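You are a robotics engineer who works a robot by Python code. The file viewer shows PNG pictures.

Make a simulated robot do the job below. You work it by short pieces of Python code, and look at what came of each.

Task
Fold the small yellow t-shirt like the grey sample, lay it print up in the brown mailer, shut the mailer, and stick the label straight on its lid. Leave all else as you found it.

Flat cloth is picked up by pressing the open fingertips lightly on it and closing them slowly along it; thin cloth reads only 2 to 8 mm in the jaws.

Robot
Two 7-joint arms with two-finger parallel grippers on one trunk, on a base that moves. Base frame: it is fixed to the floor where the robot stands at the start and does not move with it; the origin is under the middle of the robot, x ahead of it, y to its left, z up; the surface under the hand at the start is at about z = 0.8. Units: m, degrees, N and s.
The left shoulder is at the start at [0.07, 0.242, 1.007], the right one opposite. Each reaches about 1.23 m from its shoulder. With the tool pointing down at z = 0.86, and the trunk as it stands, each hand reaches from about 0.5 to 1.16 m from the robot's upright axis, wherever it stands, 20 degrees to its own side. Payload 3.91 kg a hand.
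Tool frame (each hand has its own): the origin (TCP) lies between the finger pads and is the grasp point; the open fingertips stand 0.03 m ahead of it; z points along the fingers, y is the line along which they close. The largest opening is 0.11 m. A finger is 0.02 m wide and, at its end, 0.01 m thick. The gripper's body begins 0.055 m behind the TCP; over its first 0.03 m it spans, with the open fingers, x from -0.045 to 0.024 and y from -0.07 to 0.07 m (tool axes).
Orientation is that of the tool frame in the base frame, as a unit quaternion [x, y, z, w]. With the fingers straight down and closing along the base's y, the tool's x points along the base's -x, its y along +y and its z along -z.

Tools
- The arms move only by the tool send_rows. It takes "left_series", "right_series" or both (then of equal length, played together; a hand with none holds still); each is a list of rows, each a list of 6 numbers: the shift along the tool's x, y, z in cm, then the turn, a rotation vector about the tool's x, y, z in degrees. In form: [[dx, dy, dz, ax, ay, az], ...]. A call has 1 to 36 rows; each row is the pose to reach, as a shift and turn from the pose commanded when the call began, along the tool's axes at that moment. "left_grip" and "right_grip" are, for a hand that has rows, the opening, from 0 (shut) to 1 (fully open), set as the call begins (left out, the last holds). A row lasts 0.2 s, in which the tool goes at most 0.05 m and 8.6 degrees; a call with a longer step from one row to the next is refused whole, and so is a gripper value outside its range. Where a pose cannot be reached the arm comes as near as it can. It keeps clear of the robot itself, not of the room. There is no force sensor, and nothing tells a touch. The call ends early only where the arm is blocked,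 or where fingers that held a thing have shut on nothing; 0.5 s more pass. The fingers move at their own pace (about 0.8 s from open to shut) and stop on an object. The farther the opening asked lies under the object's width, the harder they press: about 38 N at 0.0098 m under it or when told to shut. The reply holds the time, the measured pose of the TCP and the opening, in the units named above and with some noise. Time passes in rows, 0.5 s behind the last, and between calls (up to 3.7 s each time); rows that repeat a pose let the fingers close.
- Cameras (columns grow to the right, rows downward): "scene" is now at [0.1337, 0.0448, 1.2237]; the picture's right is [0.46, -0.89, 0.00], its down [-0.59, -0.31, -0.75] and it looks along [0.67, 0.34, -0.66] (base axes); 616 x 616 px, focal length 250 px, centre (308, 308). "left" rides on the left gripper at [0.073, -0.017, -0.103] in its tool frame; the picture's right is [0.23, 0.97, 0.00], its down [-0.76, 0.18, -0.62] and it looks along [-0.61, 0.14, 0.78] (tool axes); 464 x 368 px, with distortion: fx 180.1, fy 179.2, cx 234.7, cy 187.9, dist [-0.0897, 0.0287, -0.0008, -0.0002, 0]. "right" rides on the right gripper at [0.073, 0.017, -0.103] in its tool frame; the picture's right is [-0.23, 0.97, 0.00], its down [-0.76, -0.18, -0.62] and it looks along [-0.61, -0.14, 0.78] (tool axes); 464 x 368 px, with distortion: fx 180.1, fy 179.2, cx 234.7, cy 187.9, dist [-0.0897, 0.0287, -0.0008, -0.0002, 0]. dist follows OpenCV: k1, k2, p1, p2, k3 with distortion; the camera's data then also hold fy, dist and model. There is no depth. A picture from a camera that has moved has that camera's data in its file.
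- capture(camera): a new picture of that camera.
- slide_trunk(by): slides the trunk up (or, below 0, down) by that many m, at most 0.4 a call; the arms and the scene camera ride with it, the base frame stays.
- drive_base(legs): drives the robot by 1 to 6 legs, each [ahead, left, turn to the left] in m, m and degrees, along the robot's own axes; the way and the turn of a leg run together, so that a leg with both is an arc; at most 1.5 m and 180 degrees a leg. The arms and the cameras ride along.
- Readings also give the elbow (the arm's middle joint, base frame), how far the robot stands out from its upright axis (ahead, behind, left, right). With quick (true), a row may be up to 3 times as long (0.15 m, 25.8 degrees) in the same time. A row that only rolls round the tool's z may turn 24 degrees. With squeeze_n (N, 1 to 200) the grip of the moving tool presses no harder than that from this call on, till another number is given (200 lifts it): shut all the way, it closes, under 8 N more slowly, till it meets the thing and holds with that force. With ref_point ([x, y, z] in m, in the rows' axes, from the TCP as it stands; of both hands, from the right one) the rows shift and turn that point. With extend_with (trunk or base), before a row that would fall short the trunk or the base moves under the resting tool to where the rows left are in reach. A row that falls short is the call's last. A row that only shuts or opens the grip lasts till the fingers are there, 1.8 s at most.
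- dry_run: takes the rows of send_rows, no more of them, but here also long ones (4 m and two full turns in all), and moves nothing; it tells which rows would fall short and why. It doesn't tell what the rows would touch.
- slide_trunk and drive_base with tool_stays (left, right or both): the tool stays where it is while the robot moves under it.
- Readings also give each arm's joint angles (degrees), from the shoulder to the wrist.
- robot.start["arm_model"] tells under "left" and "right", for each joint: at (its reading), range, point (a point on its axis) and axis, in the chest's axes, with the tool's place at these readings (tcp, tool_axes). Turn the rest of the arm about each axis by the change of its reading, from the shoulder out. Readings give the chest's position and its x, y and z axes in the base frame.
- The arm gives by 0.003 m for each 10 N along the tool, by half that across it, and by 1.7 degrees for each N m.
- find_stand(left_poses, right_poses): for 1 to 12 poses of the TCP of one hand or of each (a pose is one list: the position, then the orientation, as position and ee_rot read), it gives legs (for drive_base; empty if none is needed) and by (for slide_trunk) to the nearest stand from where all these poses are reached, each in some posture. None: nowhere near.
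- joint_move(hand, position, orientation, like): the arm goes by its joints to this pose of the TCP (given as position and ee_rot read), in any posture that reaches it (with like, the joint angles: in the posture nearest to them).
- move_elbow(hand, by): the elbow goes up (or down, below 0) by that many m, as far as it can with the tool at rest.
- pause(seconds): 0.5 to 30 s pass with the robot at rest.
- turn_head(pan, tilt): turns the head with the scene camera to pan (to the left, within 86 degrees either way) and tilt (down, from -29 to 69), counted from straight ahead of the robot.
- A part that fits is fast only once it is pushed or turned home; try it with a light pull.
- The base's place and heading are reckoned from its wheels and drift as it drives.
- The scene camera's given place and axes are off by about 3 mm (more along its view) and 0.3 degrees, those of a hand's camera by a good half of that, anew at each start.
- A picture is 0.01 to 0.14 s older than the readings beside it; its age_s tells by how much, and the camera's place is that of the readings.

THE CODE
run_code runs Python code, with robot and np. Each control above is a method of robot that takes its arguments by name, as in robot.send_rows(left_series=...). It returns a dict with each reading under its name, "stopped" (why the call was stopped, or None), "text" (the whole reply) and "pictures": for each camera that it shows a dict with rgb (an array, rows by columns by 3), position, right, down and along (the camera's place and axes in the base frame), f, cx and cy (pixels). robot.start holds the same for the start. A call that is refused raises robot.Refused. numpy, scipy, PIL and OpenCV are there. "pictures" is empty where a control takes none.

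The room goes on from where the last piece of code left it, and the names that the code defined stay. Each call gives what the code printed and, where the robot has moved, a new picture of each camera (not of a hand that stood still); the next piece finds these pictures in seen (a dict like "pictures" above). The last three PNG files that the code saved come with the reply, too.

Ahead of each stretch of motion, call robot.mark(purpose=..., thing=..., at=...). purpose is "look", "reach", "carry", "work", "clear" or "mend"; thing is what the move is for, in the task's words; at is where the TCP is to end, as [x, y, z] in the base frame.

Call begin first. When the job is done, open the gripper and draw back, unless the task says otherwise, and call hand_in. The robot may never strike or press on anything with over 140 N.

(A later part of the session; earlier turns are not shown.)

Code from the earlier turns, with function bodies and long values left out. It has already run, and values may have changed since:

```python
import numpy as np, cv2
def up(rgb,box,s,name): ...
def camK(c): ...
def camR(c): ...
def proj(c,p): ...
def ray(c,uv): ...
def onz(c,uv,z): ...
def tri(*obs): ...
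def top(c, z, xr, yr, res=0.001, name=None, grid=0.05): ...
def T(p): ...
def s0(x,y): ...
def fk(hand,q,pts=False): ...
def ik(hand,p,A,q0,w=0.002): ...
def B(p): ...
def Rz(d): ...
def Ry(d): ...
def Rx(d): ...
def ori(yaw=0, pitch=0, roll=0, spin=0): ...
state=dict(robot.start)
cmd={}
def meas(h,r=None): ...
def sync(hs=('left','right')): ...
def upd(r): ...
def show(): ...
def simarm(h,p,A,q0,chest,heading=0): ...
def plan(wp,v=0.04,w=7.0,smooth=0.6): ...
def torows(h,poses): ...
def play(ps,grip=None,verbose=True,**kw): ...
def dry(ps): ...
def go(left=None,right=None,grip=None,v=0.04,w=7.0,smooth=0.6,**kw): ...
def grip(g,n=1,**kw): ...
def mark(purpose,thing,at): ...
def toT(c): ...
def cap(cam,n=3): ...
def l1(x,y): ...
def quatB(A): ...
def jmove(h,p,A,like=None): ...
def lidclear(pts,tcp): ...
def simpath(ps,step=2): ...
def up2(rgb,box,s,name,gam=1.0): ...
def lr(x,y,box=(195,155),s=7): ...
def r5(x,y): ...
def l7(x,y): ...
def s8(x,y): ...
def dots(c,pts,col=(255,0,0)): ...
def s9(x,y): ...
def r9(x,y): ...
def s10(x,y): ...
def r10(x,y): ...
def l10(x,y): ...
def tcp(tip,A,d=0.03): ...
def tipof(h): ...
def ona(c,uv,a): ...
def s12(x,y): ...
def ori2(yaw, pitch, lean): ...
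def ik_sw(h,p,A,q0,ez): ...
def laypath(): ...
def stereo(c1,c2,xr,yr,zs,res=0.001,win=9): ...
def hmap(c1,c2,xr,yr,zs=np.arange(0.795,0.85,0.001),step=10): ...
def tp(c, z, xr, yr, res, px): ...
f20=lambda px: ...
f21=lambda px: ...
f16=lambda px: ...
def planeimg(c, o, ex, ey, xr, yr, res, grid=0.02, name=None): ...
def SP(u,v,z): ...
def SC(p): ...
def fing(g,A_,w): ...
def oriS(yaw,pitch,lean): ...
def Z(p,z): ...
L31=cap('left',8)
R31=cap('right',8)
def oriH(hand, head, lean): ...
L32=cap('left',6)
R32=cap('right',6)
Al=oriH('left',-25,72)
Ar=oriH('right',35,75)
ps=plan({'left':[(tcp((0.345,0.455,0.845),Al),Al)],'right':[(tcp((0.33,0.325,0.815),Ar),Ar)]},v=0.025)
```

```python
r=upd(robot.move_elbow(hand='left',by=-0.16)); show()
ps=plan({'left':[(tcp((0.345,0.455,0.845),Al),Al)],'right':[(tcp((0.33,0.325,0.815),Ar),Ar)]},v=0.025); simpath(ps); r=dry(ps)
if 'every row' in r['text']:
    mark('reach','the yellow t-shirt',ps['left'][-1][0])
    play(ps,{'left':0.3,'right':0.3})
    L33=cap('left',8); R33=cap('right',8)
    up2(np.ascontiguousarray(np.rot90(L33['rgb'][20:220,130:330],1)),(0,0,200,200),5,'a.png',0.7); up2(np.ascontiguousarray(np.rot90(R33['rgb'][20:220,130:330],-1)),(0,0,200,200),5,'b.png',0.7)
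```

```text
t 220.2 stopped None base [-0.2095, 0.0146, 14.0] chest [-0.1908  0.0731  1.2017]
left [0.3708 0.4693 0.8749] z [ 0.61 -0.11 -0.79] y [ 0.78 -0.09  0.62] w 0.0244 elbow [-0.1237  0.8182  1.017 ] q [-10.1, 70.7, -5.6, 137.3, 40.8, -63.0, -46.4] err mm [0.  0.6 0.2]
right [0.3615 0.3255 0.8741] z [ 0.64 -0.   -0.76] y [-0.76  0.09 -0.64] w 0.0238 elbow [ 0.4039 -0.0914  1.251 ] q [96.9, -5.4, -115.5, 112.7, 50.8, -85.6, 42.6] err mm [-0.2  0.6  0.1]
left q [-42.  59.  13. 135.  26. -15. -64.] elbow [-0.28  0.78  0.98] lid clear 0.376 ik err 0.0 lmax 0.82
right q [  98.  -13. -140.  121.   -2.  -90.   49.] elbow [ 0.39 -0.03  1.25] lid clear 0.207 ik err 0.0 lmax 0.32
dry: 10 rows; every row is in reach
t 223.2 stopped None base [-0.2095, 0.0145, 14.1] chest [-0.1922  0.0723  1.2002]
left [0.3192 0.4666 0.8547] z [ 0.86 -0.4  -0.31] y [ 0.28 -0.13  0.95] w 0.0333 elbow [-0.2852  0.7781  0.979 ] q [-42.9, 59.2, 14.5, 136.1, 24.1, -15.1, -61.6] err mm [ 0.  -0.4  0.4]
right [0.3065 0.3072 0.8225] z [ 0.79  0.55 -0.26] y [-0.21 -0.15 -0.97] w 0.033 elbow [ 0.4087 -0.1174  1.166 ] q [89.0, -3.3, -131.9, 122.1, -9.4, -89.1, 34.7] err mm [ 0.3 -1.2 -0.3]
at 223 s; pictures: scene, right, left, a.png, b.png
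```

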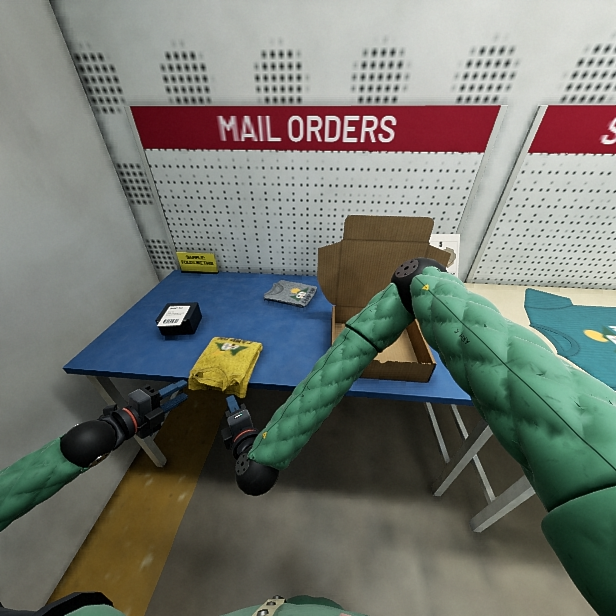

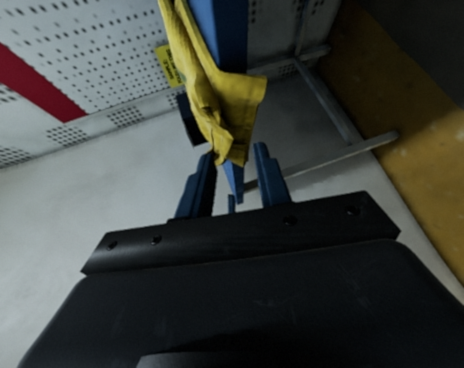

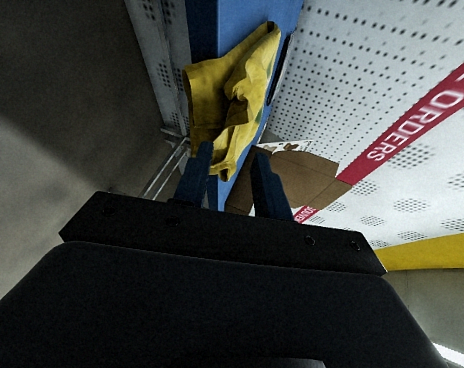

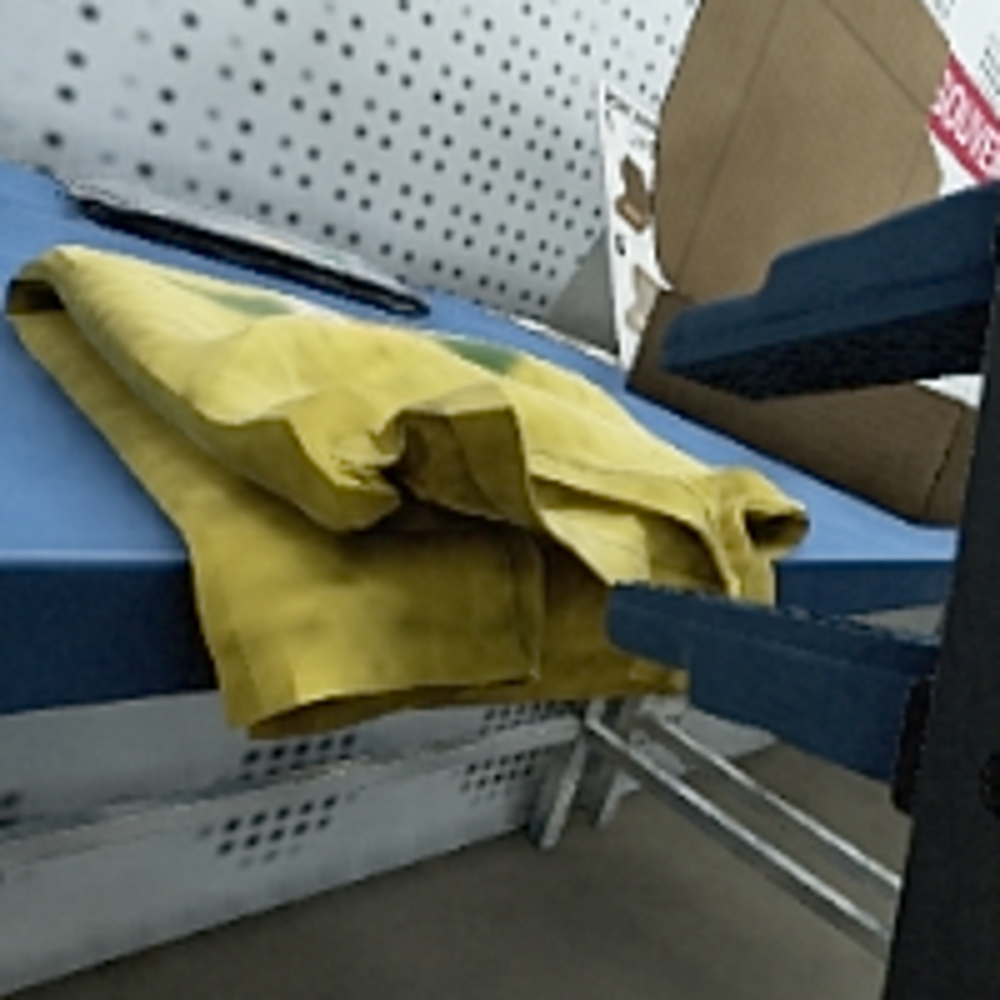

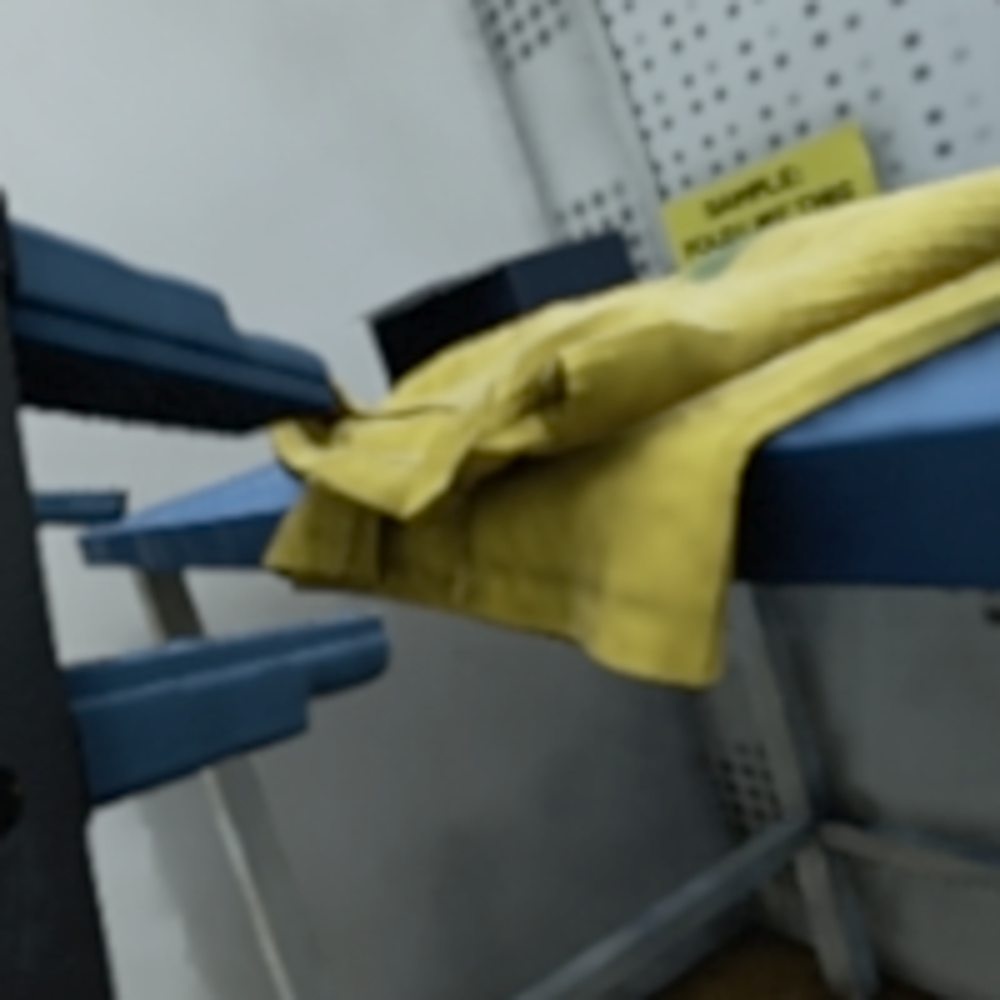

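```python
fl=lambda x,y:(130+199.5-y/5,20+x/5-0.5); fr=lambda x,y:(130+y/5-0.5,20+199.5-x/5)
S33=cap('scene',8)
for n,a,b in [('left collar tip',(513,405),(272,428)),('hem left flap edge',(535,680),(380,590)),('hem left corner',(250,735),(272,568))]:
    print(n,tri((L33,fl(*a)),(R33,fr(*b))))
print('L/L32 hem corner',tri((L33,fl(228,720)),(L32,(196,100))))
print('R/R32 hem corner',tri((R33,fr(712,685)),(R32,(277,104))))
a=planeimg(L33,(0,0,0),(0,0,0),(0,0,0),(0,0.01),(0,0.01),0.005) if False else None
top(S33,0.815,(0.33,0.65),(0.24,0.56),0.0004,'a.png',grid=0.02)
def rays(c,uv,zs): return [np.round(onz(c,uv,z),3) for z in zs]
print('right collar tip',rays(R33,fr(405,515),(0.79,0.80,0.81)))
print('neck centre',rays(L33,fl(590,565),(0.795,0.805,0.815,0.825)))
for p in rays(L33,fl(590,565),(0.795,0.805,0.815,0.825)):
    uv=proj(R33,p)[0]; print(np.round([(20+199.5-uv[1])*5,(uv[0]-130+0.5)*5]))
```

```text
left collar tip (array([0.39387617, 0.4503266 , 0.83644127]), [0.004492091930180371, 0.0044920919301805464])
hem left flap edge (array([0.39338826, 0.4183243 , 0.77653503]), [0.0004299913513500563, 0.00042999135135003355])
hem left corner (array([0.39113325, 0.48765254, 0.78022599]), [0.0041461647283468715, 0.004146164728346635])
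L/L32 hem corner (array([0.39162254, 0.48925536, 0.77825554]), [0.0014462833469799593, 0.0014462833469799676])
R/R32 hem corner (array([0.39113618, 0.3123518 , 0.76039967]), [0.002499026996646876, 0.0024990269966467813])
right collar tip [array([0.427, 0.446, 0.79 ]), array([0.389, 0.387, 0.8  ]), array([0.351, 0.327, 0.81 ])]
neck centre [array([0.417, 0.385, 0.795]), array([0.396, 0.41 , 0.805]), array([0.374, 0.435, 0.815]), array([0.353, 0.461, 0.825])]
[496. 498.]
[372. 495.]
[258. 493.]
[159. 491.]
at 223 s; pictures: a.png
```

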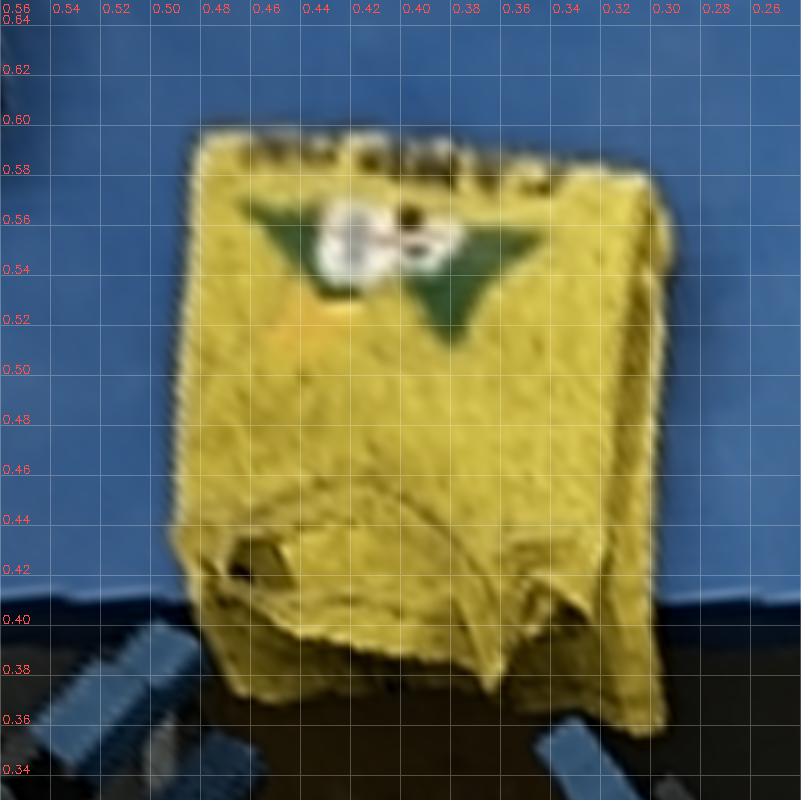

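```python
Al=oriH('left',-20,85)
ps=plan({'left':[(tcp((0.375,0.427,0.8155),Al),Al),(tcp((0.404,0.416,0.8145),Al),Al)]},v=[0.02,0.01],smooth=0.4); simpath(ps); r=dry(ps)
if 'every row' in r['text']:
    mark('mend','the collar of the yellow t-shirt',ps['left'][-1][0])
    play(ps)
    def sides(name='a.png'):
        L=cap('left',5); R_=cap('right',5)
        up2(np.hstack([np.rot90(L['rgb'][50:220,150:320],1),np.rot90(R_['rgb'][50:220,150:320],-1)]),(0,0,340,170),4,name,0.65); return L,R_
    sides()
```

```text
left q [-26.  42.   0. 128.  15. -10. -68.] elbow [-0.27  0.67  0.82] lid clear 0.333 ik err 0.0 lmax 0.77
dry: 8 rows; every row is in reach
t 225.3 stopped None base [-0.2095, 0.0145, 14.1] chest [-0.192   0.0715  1.2002]
left [0.3761 0.4254 0.8178] z [ 0.94 -0.34 -0.09] y [ 0.08 -0.03  1.  ] w 0.0333 elbow [-0.2713  0.6726  0.825 ] q [-26.1, 42.1, 1.2, 129.1, 13.7, -10.9, -66.2] err mm [ 0.2 -0.9  0.7]
right [0.3063 0.3073 0.8226] z [ 0.79  0.55 -0.26] y [-0.21 -0.15 -0.97] w 0.033 elbow [ 0.409  -0.1164  1.166 ] q [89.0, -3.4, -131.9, 122.0, -9.3, -89.1, 34.7] err mm [ 0.1 -1.1 -0.2]
at 225 s; pictures: scene, left, a.png
```

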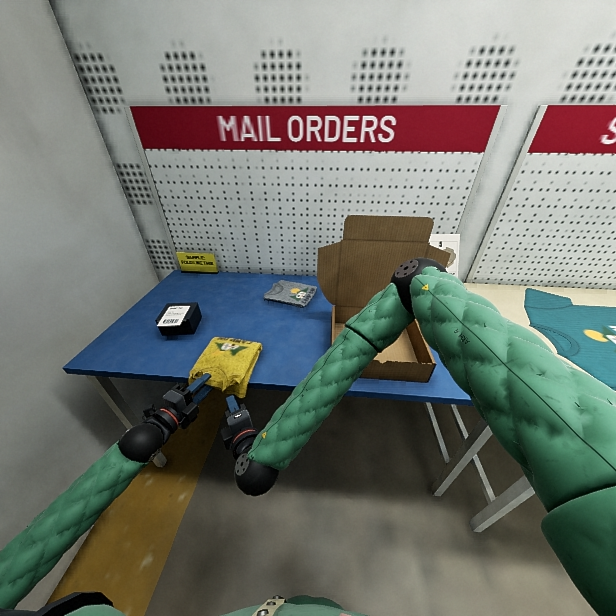

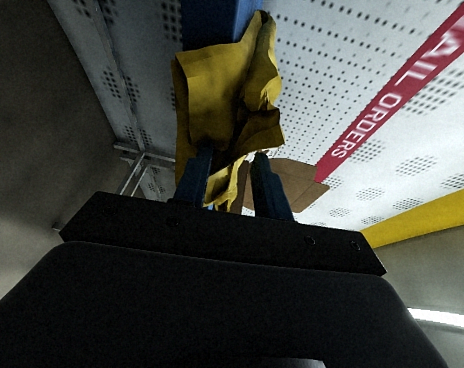

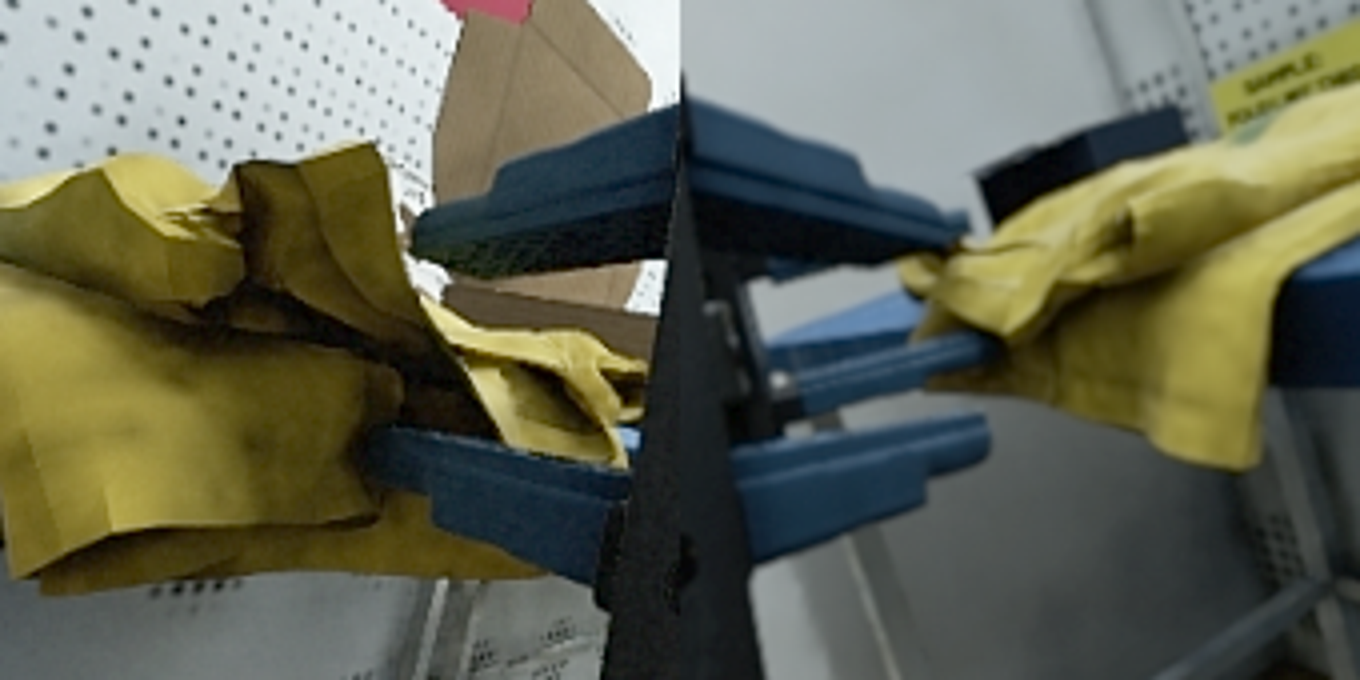

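```python
go(left=[(tcp((0.404,0.416,0.834),Al),Al),(tcp((0.416,0.411,0.836),Al),Al)],v=0.01,smooth=0.4,verbose=False)
grip({'left':0.0},verbose=False)
print(state['left_grip_width'])
if state['left_grip_width']>0.0005:
    go(left=[(tcp((0.420,0.408,0.855),Al),Al)],v=0.01)
L34,R34=sides()
```

```text
0.002
t 230.3 stopped None base [-0.2095, 0.0146, 14.1] chest [-0.1918  0.0715  1.2023]
left [0.3919 0.4178 0.8578] z [ 0.94 -0.34 -0.09] y [ 0.09 -0.03  1.  ] w 0.002 elbow [-0.2471  0.6789  0.824 ] q [-22.7, 43.0, 1.3, 131.4, 16.2, -16.0, -66.6] err mm [-0.  -0.4  0.2]
right [0.3065 0.3074 0.8226] z [ 0.79  0.55 -0.26] y [-0.21 -0.15 -0.97] w 0.033 elbow [ 0.408  -0.1162  1.167 ] q [88.8, -3.5, -132.0, 121.9, -9.4, -89.2, 34.8] err mm [ 0.2 -1.  -0.2]
at 230 s; pictures: scene, left, a.png
```

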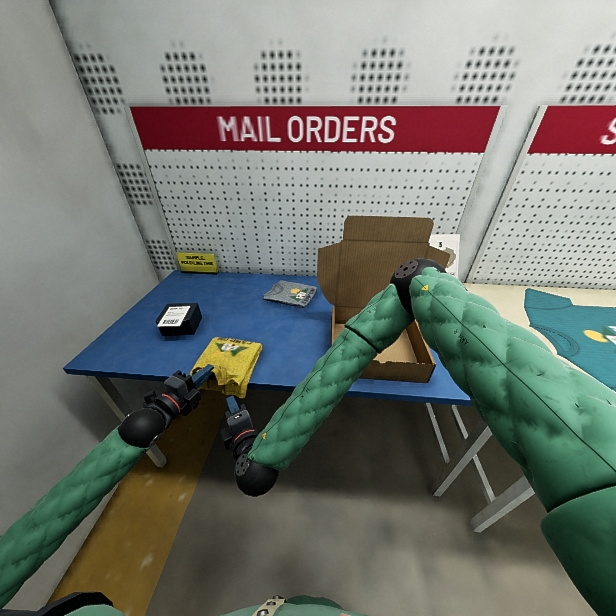

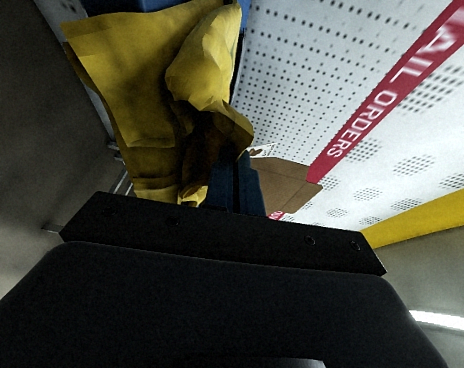

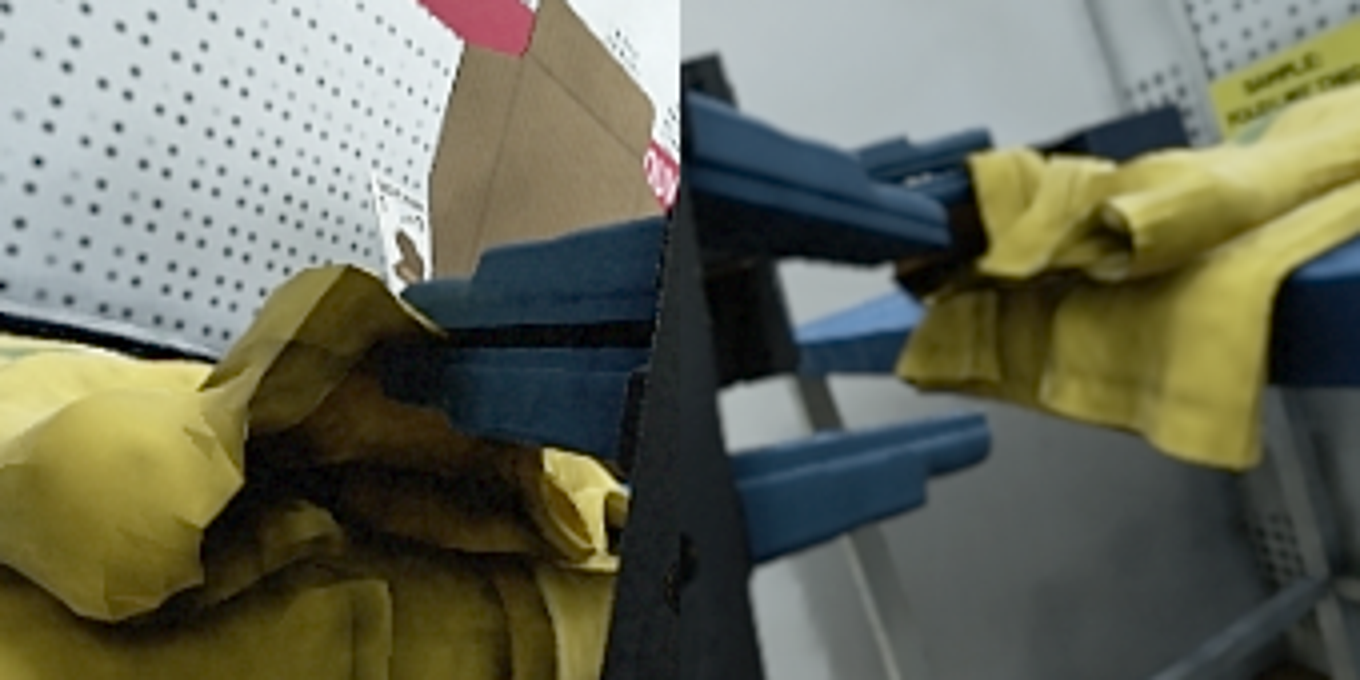

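```python
Ar=oriH('right',28,85)
ps=plan({'right':[(tcp((0.368,0.34,0.777),Ar),Ar),(tcp((0.402,0.358,0.775),Ar),Ar)]},v=[0.02,0.01],smooth=0.4); simpath(ps); r=dry(ps)
if 'every row' in r['text']:
    mark('mend','the hem of the yellow t-shirt',ps['right'][-1][0])
    play(ps)
    L34,R34=sides()
```

```text
right q [  83.   -7. -134.  107.  -15.  -92.   38.] elbow [ 0.4  -0.08  1.11] lid clear 0.122 ik err 0.0 lmax 0.28
dry: 8 rows; every row is in reach
t 232.4 stopped None base [-0.2095, 0.0145, 14.1] chest [-0.1917  0.0714  1.2017]
left [0.392  0.4176 0.858 ] z [ 0.94 -0.34 -0.09] y [ 0.09 -0.03  1.  ] w 0.002 elbow [-0.2461  0.6787  0.824 ] q [-22.7, 43.0, 1.4, 131.5, 16.2, -16.1, -66.6] err mm [ 0.  -0.6  0.4]
right [0.3761 0.3427 0.778 ] z [ 0.88  0.47 -0.09] y [-0.08 -0.04 -1.  ] w 0.033 elbow [ 0.3891 -0.1424  1.049 ] q [75.8, -0.4, -126.2, 107.6, -22.6, -89.0, 28.1] err mm [ 0.5 -1.3  0.4]
at 232 s; pictures: scene, right, a.png
```

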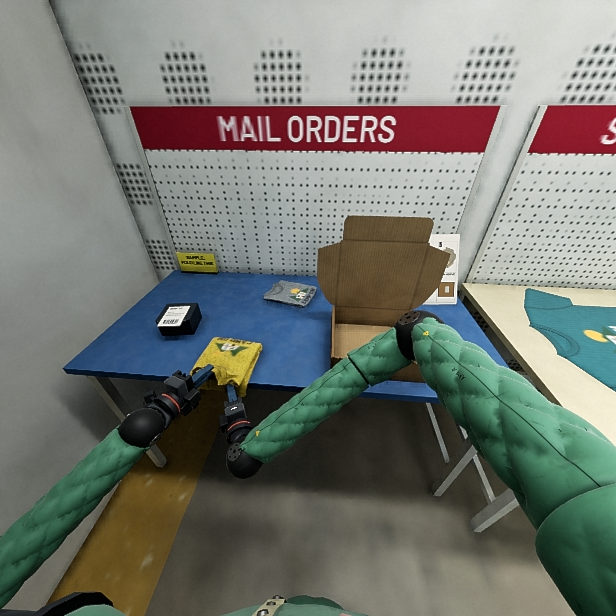

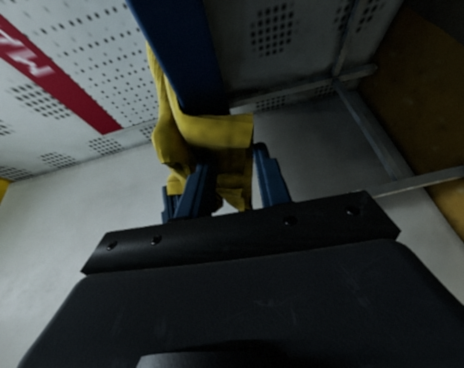

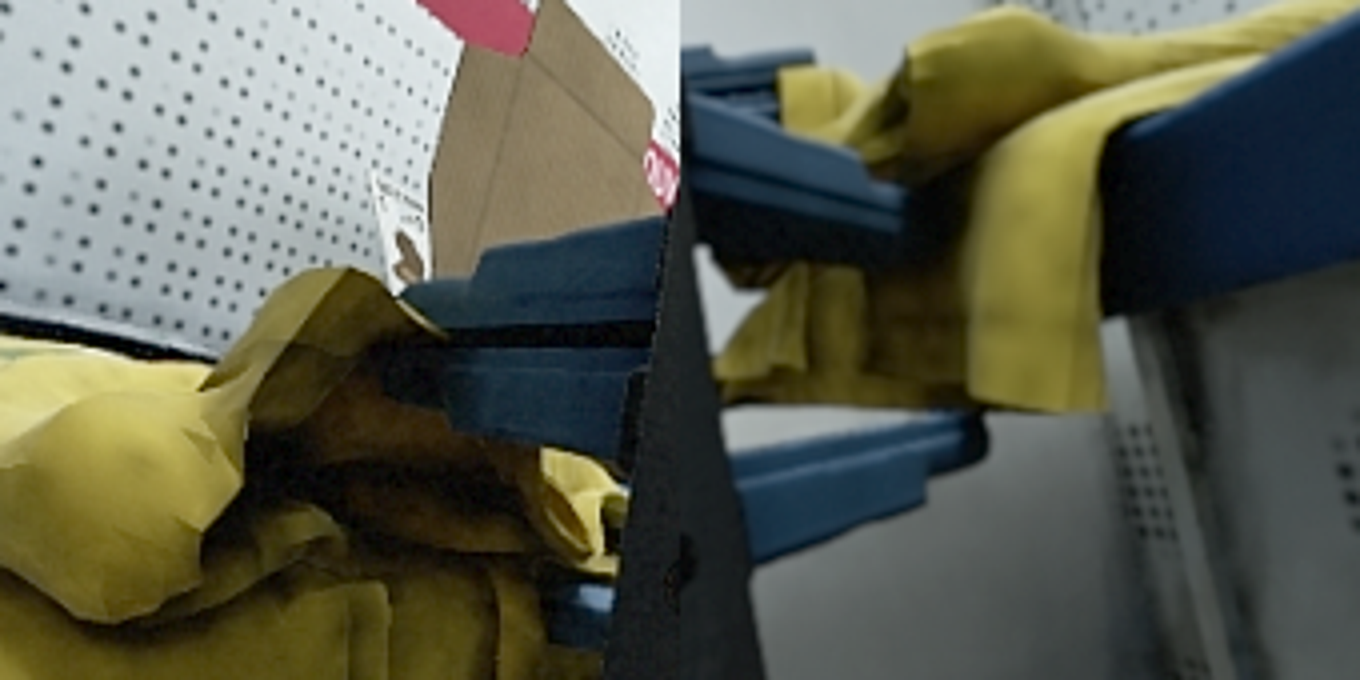

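```python
go(right=[(tcp((0.403,0.358,0.785),Ar),Ar)],v=0.008,smooth=0.3,verbose=False)
grip({'right':0.0})
L34,R34=sides()
```

```text
t 235.5 stopped None base [-0.2095, 0.0146, 14.1] chest [-0.1917  0.0715  1.2019]
left [0.392  0.4176 0.858 ] z [ 0.94 -0.34 -0.09] y [ 0.09 -0.03  1.  ] w 0.002 elbow [-0.2461  0.6787  0.824 ] q [-22.7, 43.0, 1.3, 131.4, 16.2, -16.1, -66.6] err mm [ 0.  -0.6  0.4]
right [0.3769 0.343  0.7875] z [ 0.88  0.47 -0.09] y [-0.08 -0.04 -1.  ] w 0.0026 elbow [ 0.392  -0.1431  1.056 ] q [76.6, -0.3, -125.8, 108.3, -21.9, -89.1, 27.8] err mm [ 0.3 -1.  -0.1]
at 236 s; pictures: scene, right, a.png
```

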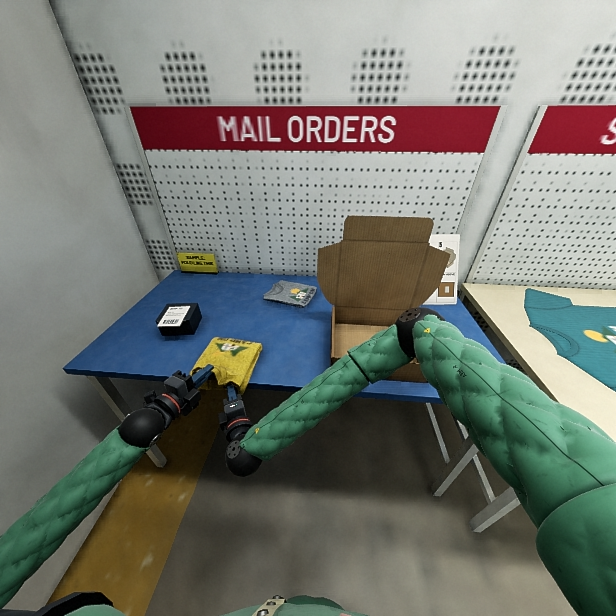

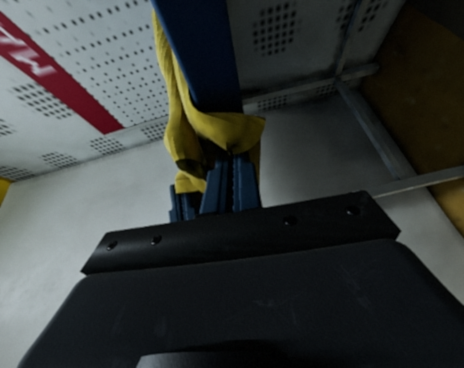

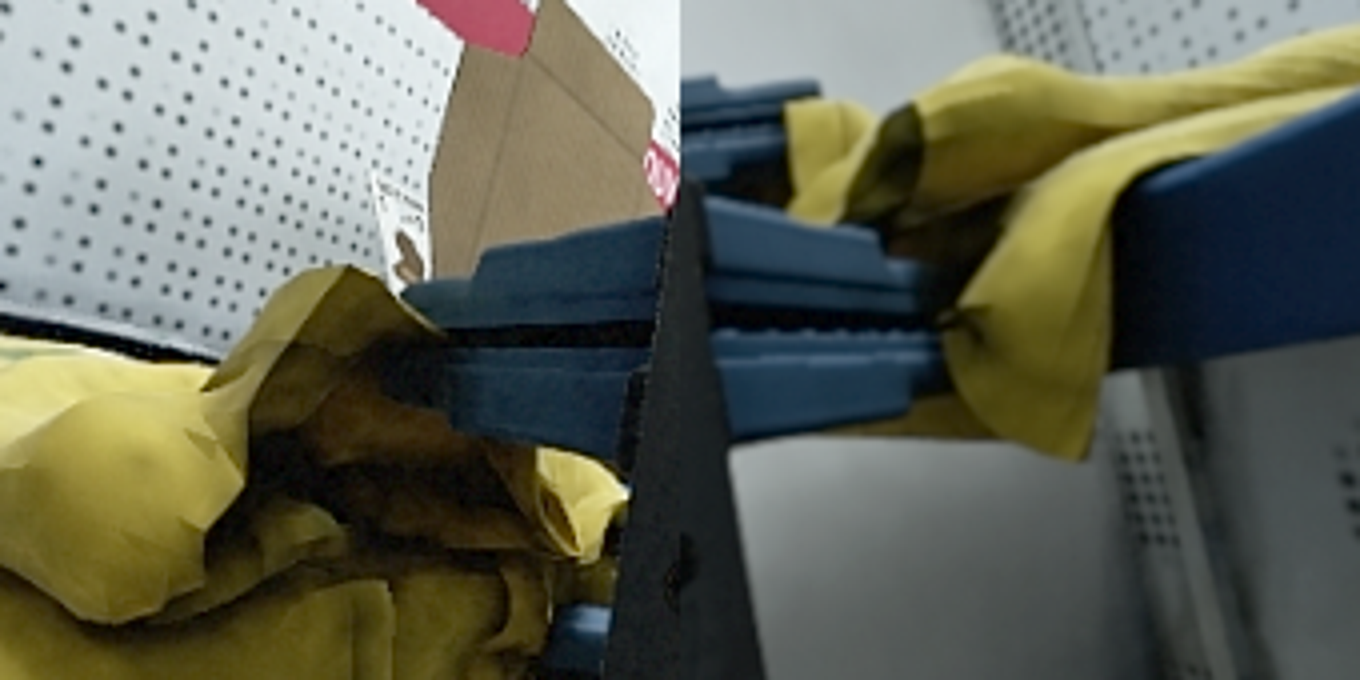

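```python
mark('mend','the hem of the yellow t-shirt',tcp((0.392,0.36,0.809),Ar))
go(right=[(tcp((0.394,0.358,0.795),Ar),Ar),(tcp((0.391,0.36,0.809),Ar),Ar)],left=[(tcp((0.421,0.408,0.86),Al),Al),(tcp((0.422,0.408,0.866),Al),Al)],v=0.008,smooth=0.4)
L34,R34=sides(); up2(np.ascontiguousarray(np.rot90(L34['rgb'][0:220,60:300],1)),(0,0,220,240),4,'b.png',0.6)
S34=cap('scene',8); top(S34,0.815,(0.33,0.65),(0.24,0.56),0.0004,'c.png',grid=0.02)
```

```text
t 237.1 stopped None base [-0.2095, 0.0146, 14.1] chest [-0.1917  0.0716  1.202 ]
left [0.3937 0.4175 0.8684] z [ 0.94 -0.34 -0.09] y [ 0.09 -0.03  1.  ] w 0.002 elbow [-0.2422  0.6819  0.826 ] q [-22.2, 43.5, 1.7, 132.2, 16.6, -17.2, -66.1] err mm [-0.2 -0.8 -0.2]
right [0.3653 0.3456 0.8115] z [ 0.88  0.47 -0.09] y [-0.08 -0.04 -1.  ] w 0.0026 elbow [ 0.3945 -0.1416  1.067 ] q [77.7, -0.5, -124.6, 110.9, -20.6, -90.7, 26.3] err mm [ 0.6 -0.4 -0.1]
at 237 s; pictures: scene, right, left, a.png, b.png, c.png
```

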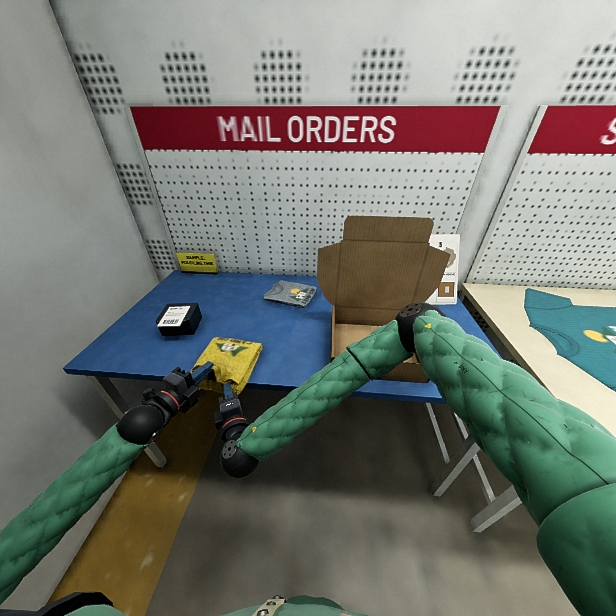

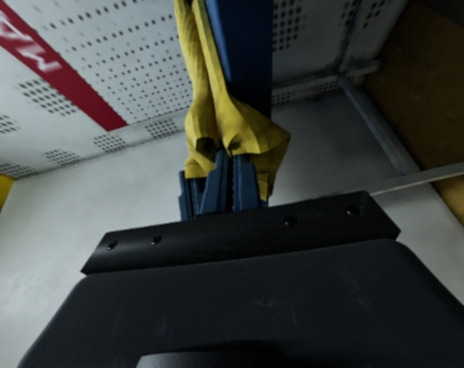

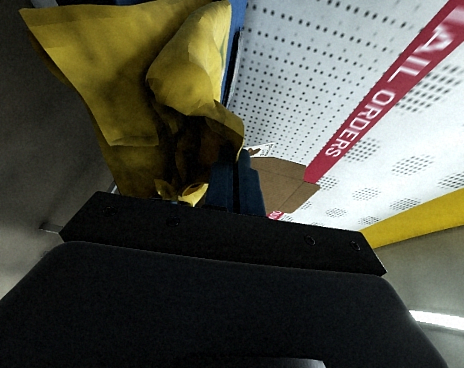

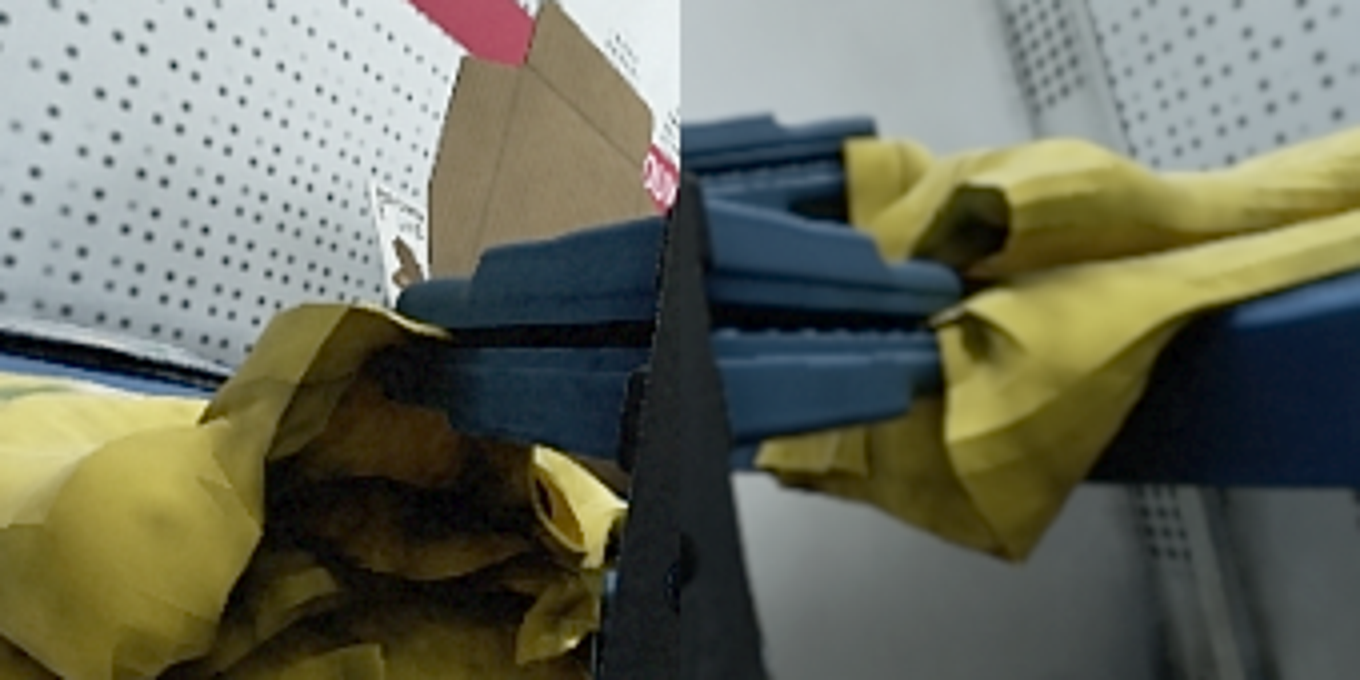

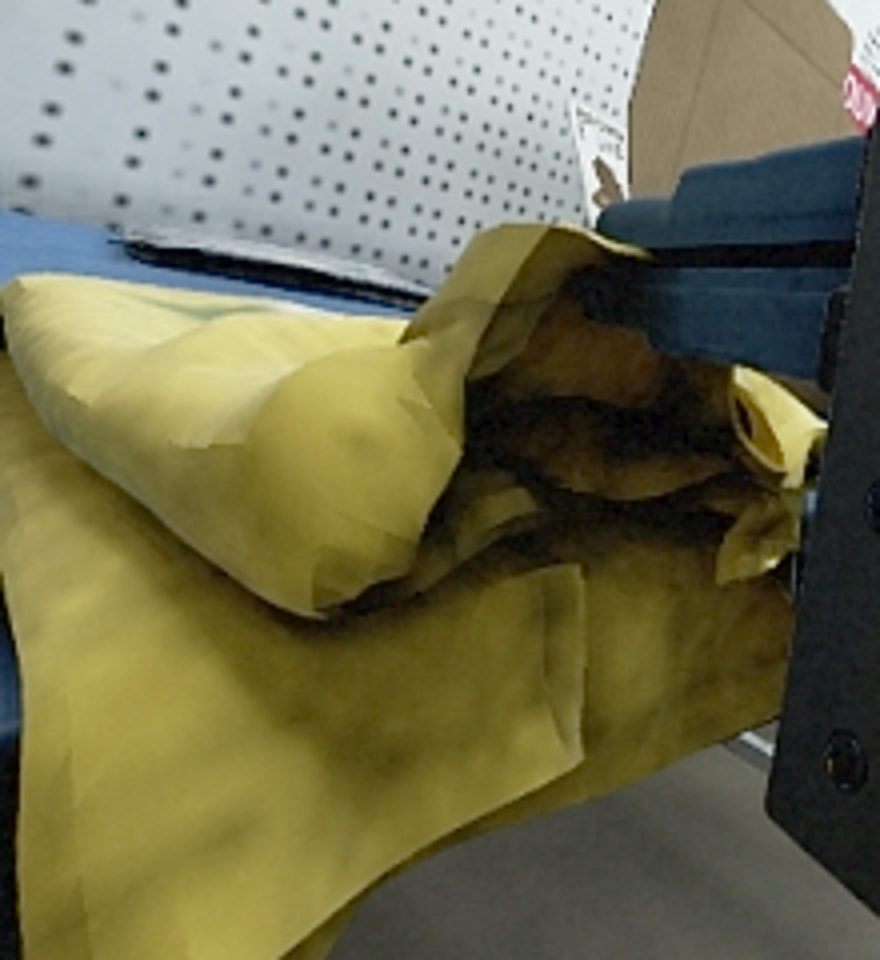

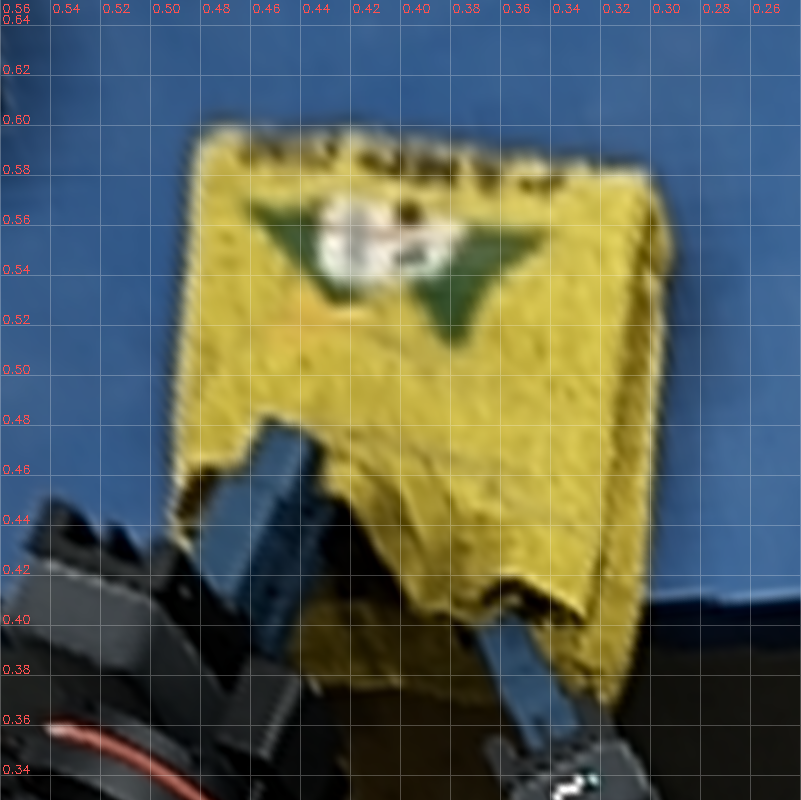

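```python
show()
import inspect
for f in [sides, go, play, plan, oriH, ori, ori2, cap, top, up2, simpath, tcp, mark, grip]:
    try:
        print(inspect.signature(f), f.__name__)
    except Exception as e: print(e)
cs=cap('scene',4); cl=cap('left',4); cr=cap('right',4)
from PIL import Image
Image.fromarray(cs['rgb'].astype(np.uint8)).resize((1232,1232),Image.LANCZOS).save('s.png')
sides()
```

```text
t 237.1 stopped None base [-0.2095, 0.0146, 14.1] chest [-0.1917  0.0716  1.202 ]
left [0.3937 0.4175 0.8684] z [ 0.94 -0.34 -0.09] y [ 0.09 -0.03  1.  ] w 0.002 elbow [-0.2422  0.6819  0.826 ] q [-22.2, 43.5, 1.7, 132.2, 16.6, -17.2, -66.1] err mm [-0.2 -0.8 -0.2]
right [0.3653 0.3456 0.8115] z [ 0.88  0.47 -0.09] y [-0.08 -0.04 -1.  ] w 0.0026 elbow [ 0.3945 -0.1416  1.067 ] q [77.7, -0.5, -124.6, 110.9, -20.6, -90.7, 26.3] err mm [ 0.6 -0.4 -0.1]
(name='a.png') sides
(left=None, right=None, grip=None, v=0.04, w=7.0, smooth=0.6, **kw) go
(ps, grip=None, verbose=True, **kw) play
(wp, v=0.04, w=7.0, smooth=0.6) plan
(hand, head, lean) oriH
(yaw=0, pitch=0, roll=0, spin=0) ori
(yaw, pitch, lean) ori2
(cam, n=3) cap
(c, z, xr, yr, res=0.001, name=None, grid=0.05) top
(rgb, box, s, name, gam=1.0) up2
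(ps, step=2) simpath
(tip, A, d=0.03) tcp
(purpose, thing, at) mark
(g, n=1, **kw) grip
at 237 s; pictures: s.png, a.png
```

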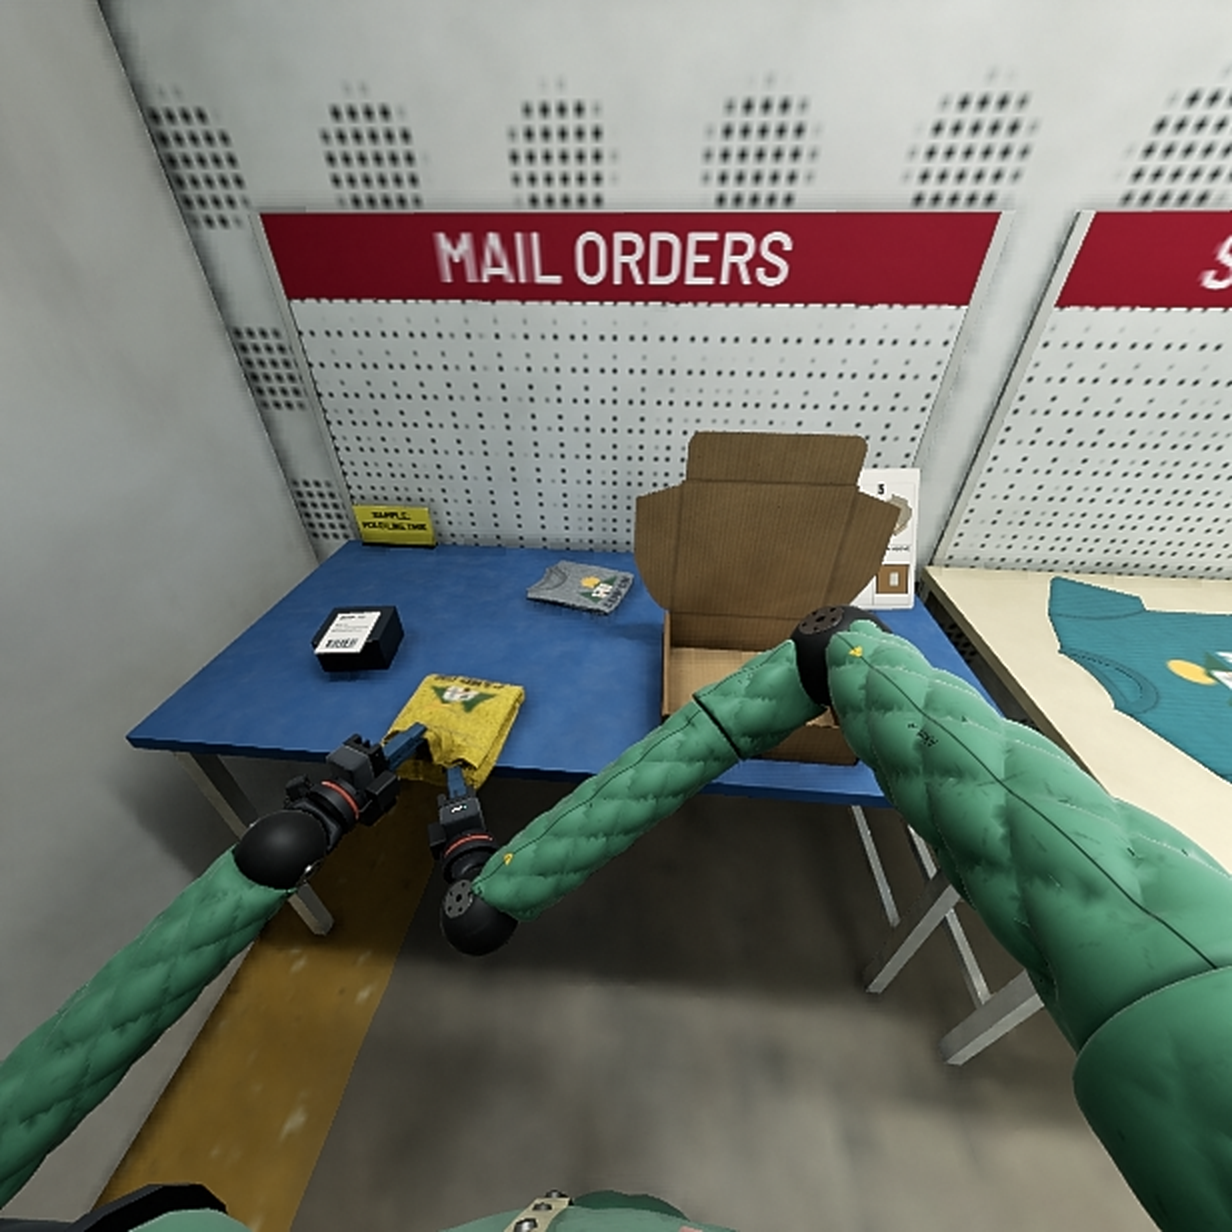

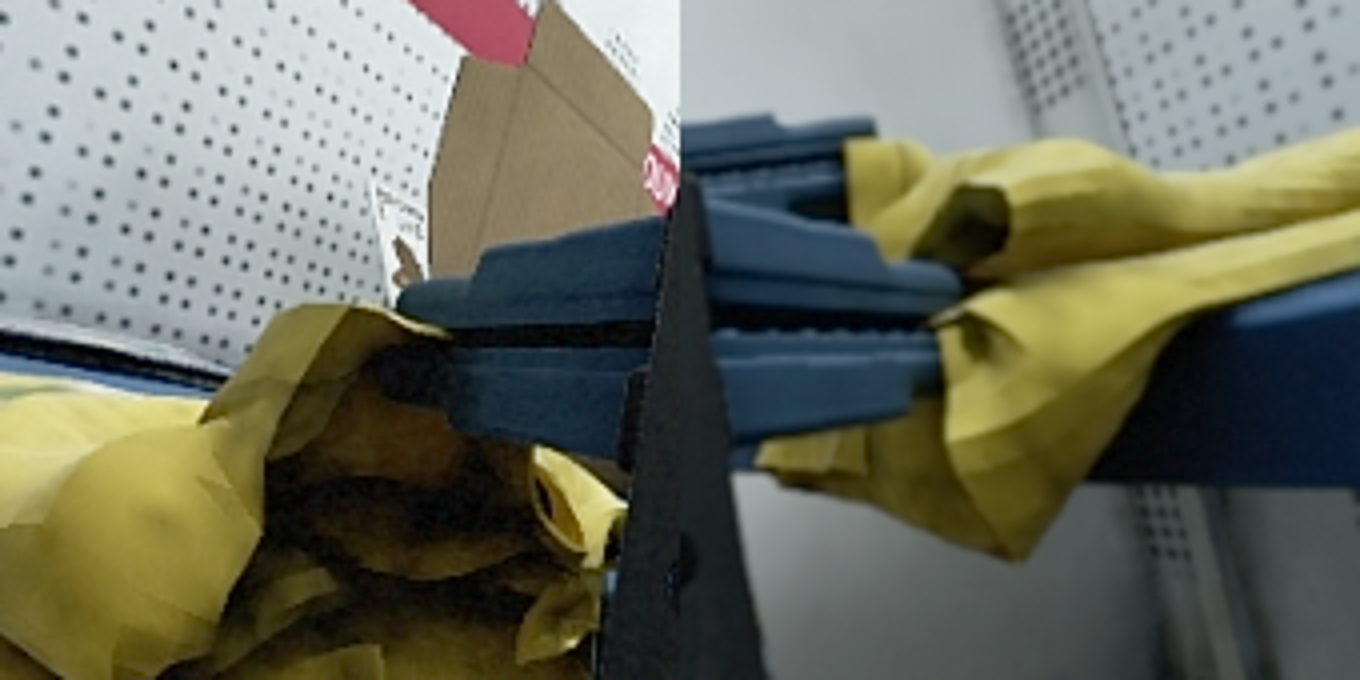

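```python
Image.fromarray(np.rot90(cl['rgb'].astype(np.uint8),1)).resize((368*3,464*3),Image.LANCZOS).save('l.png')
Image.fromarray(np.rot90(cr['rgb'].astype(np.uint8),-1)).resize((368*3,464*3),Image.LANCZOS).save('r.png')
up2(cs['rgb'],(170,320,290,420),10,'s.png',0.8)
```

```text
at 237 s; pictures: l.png, r.png, s.png
```

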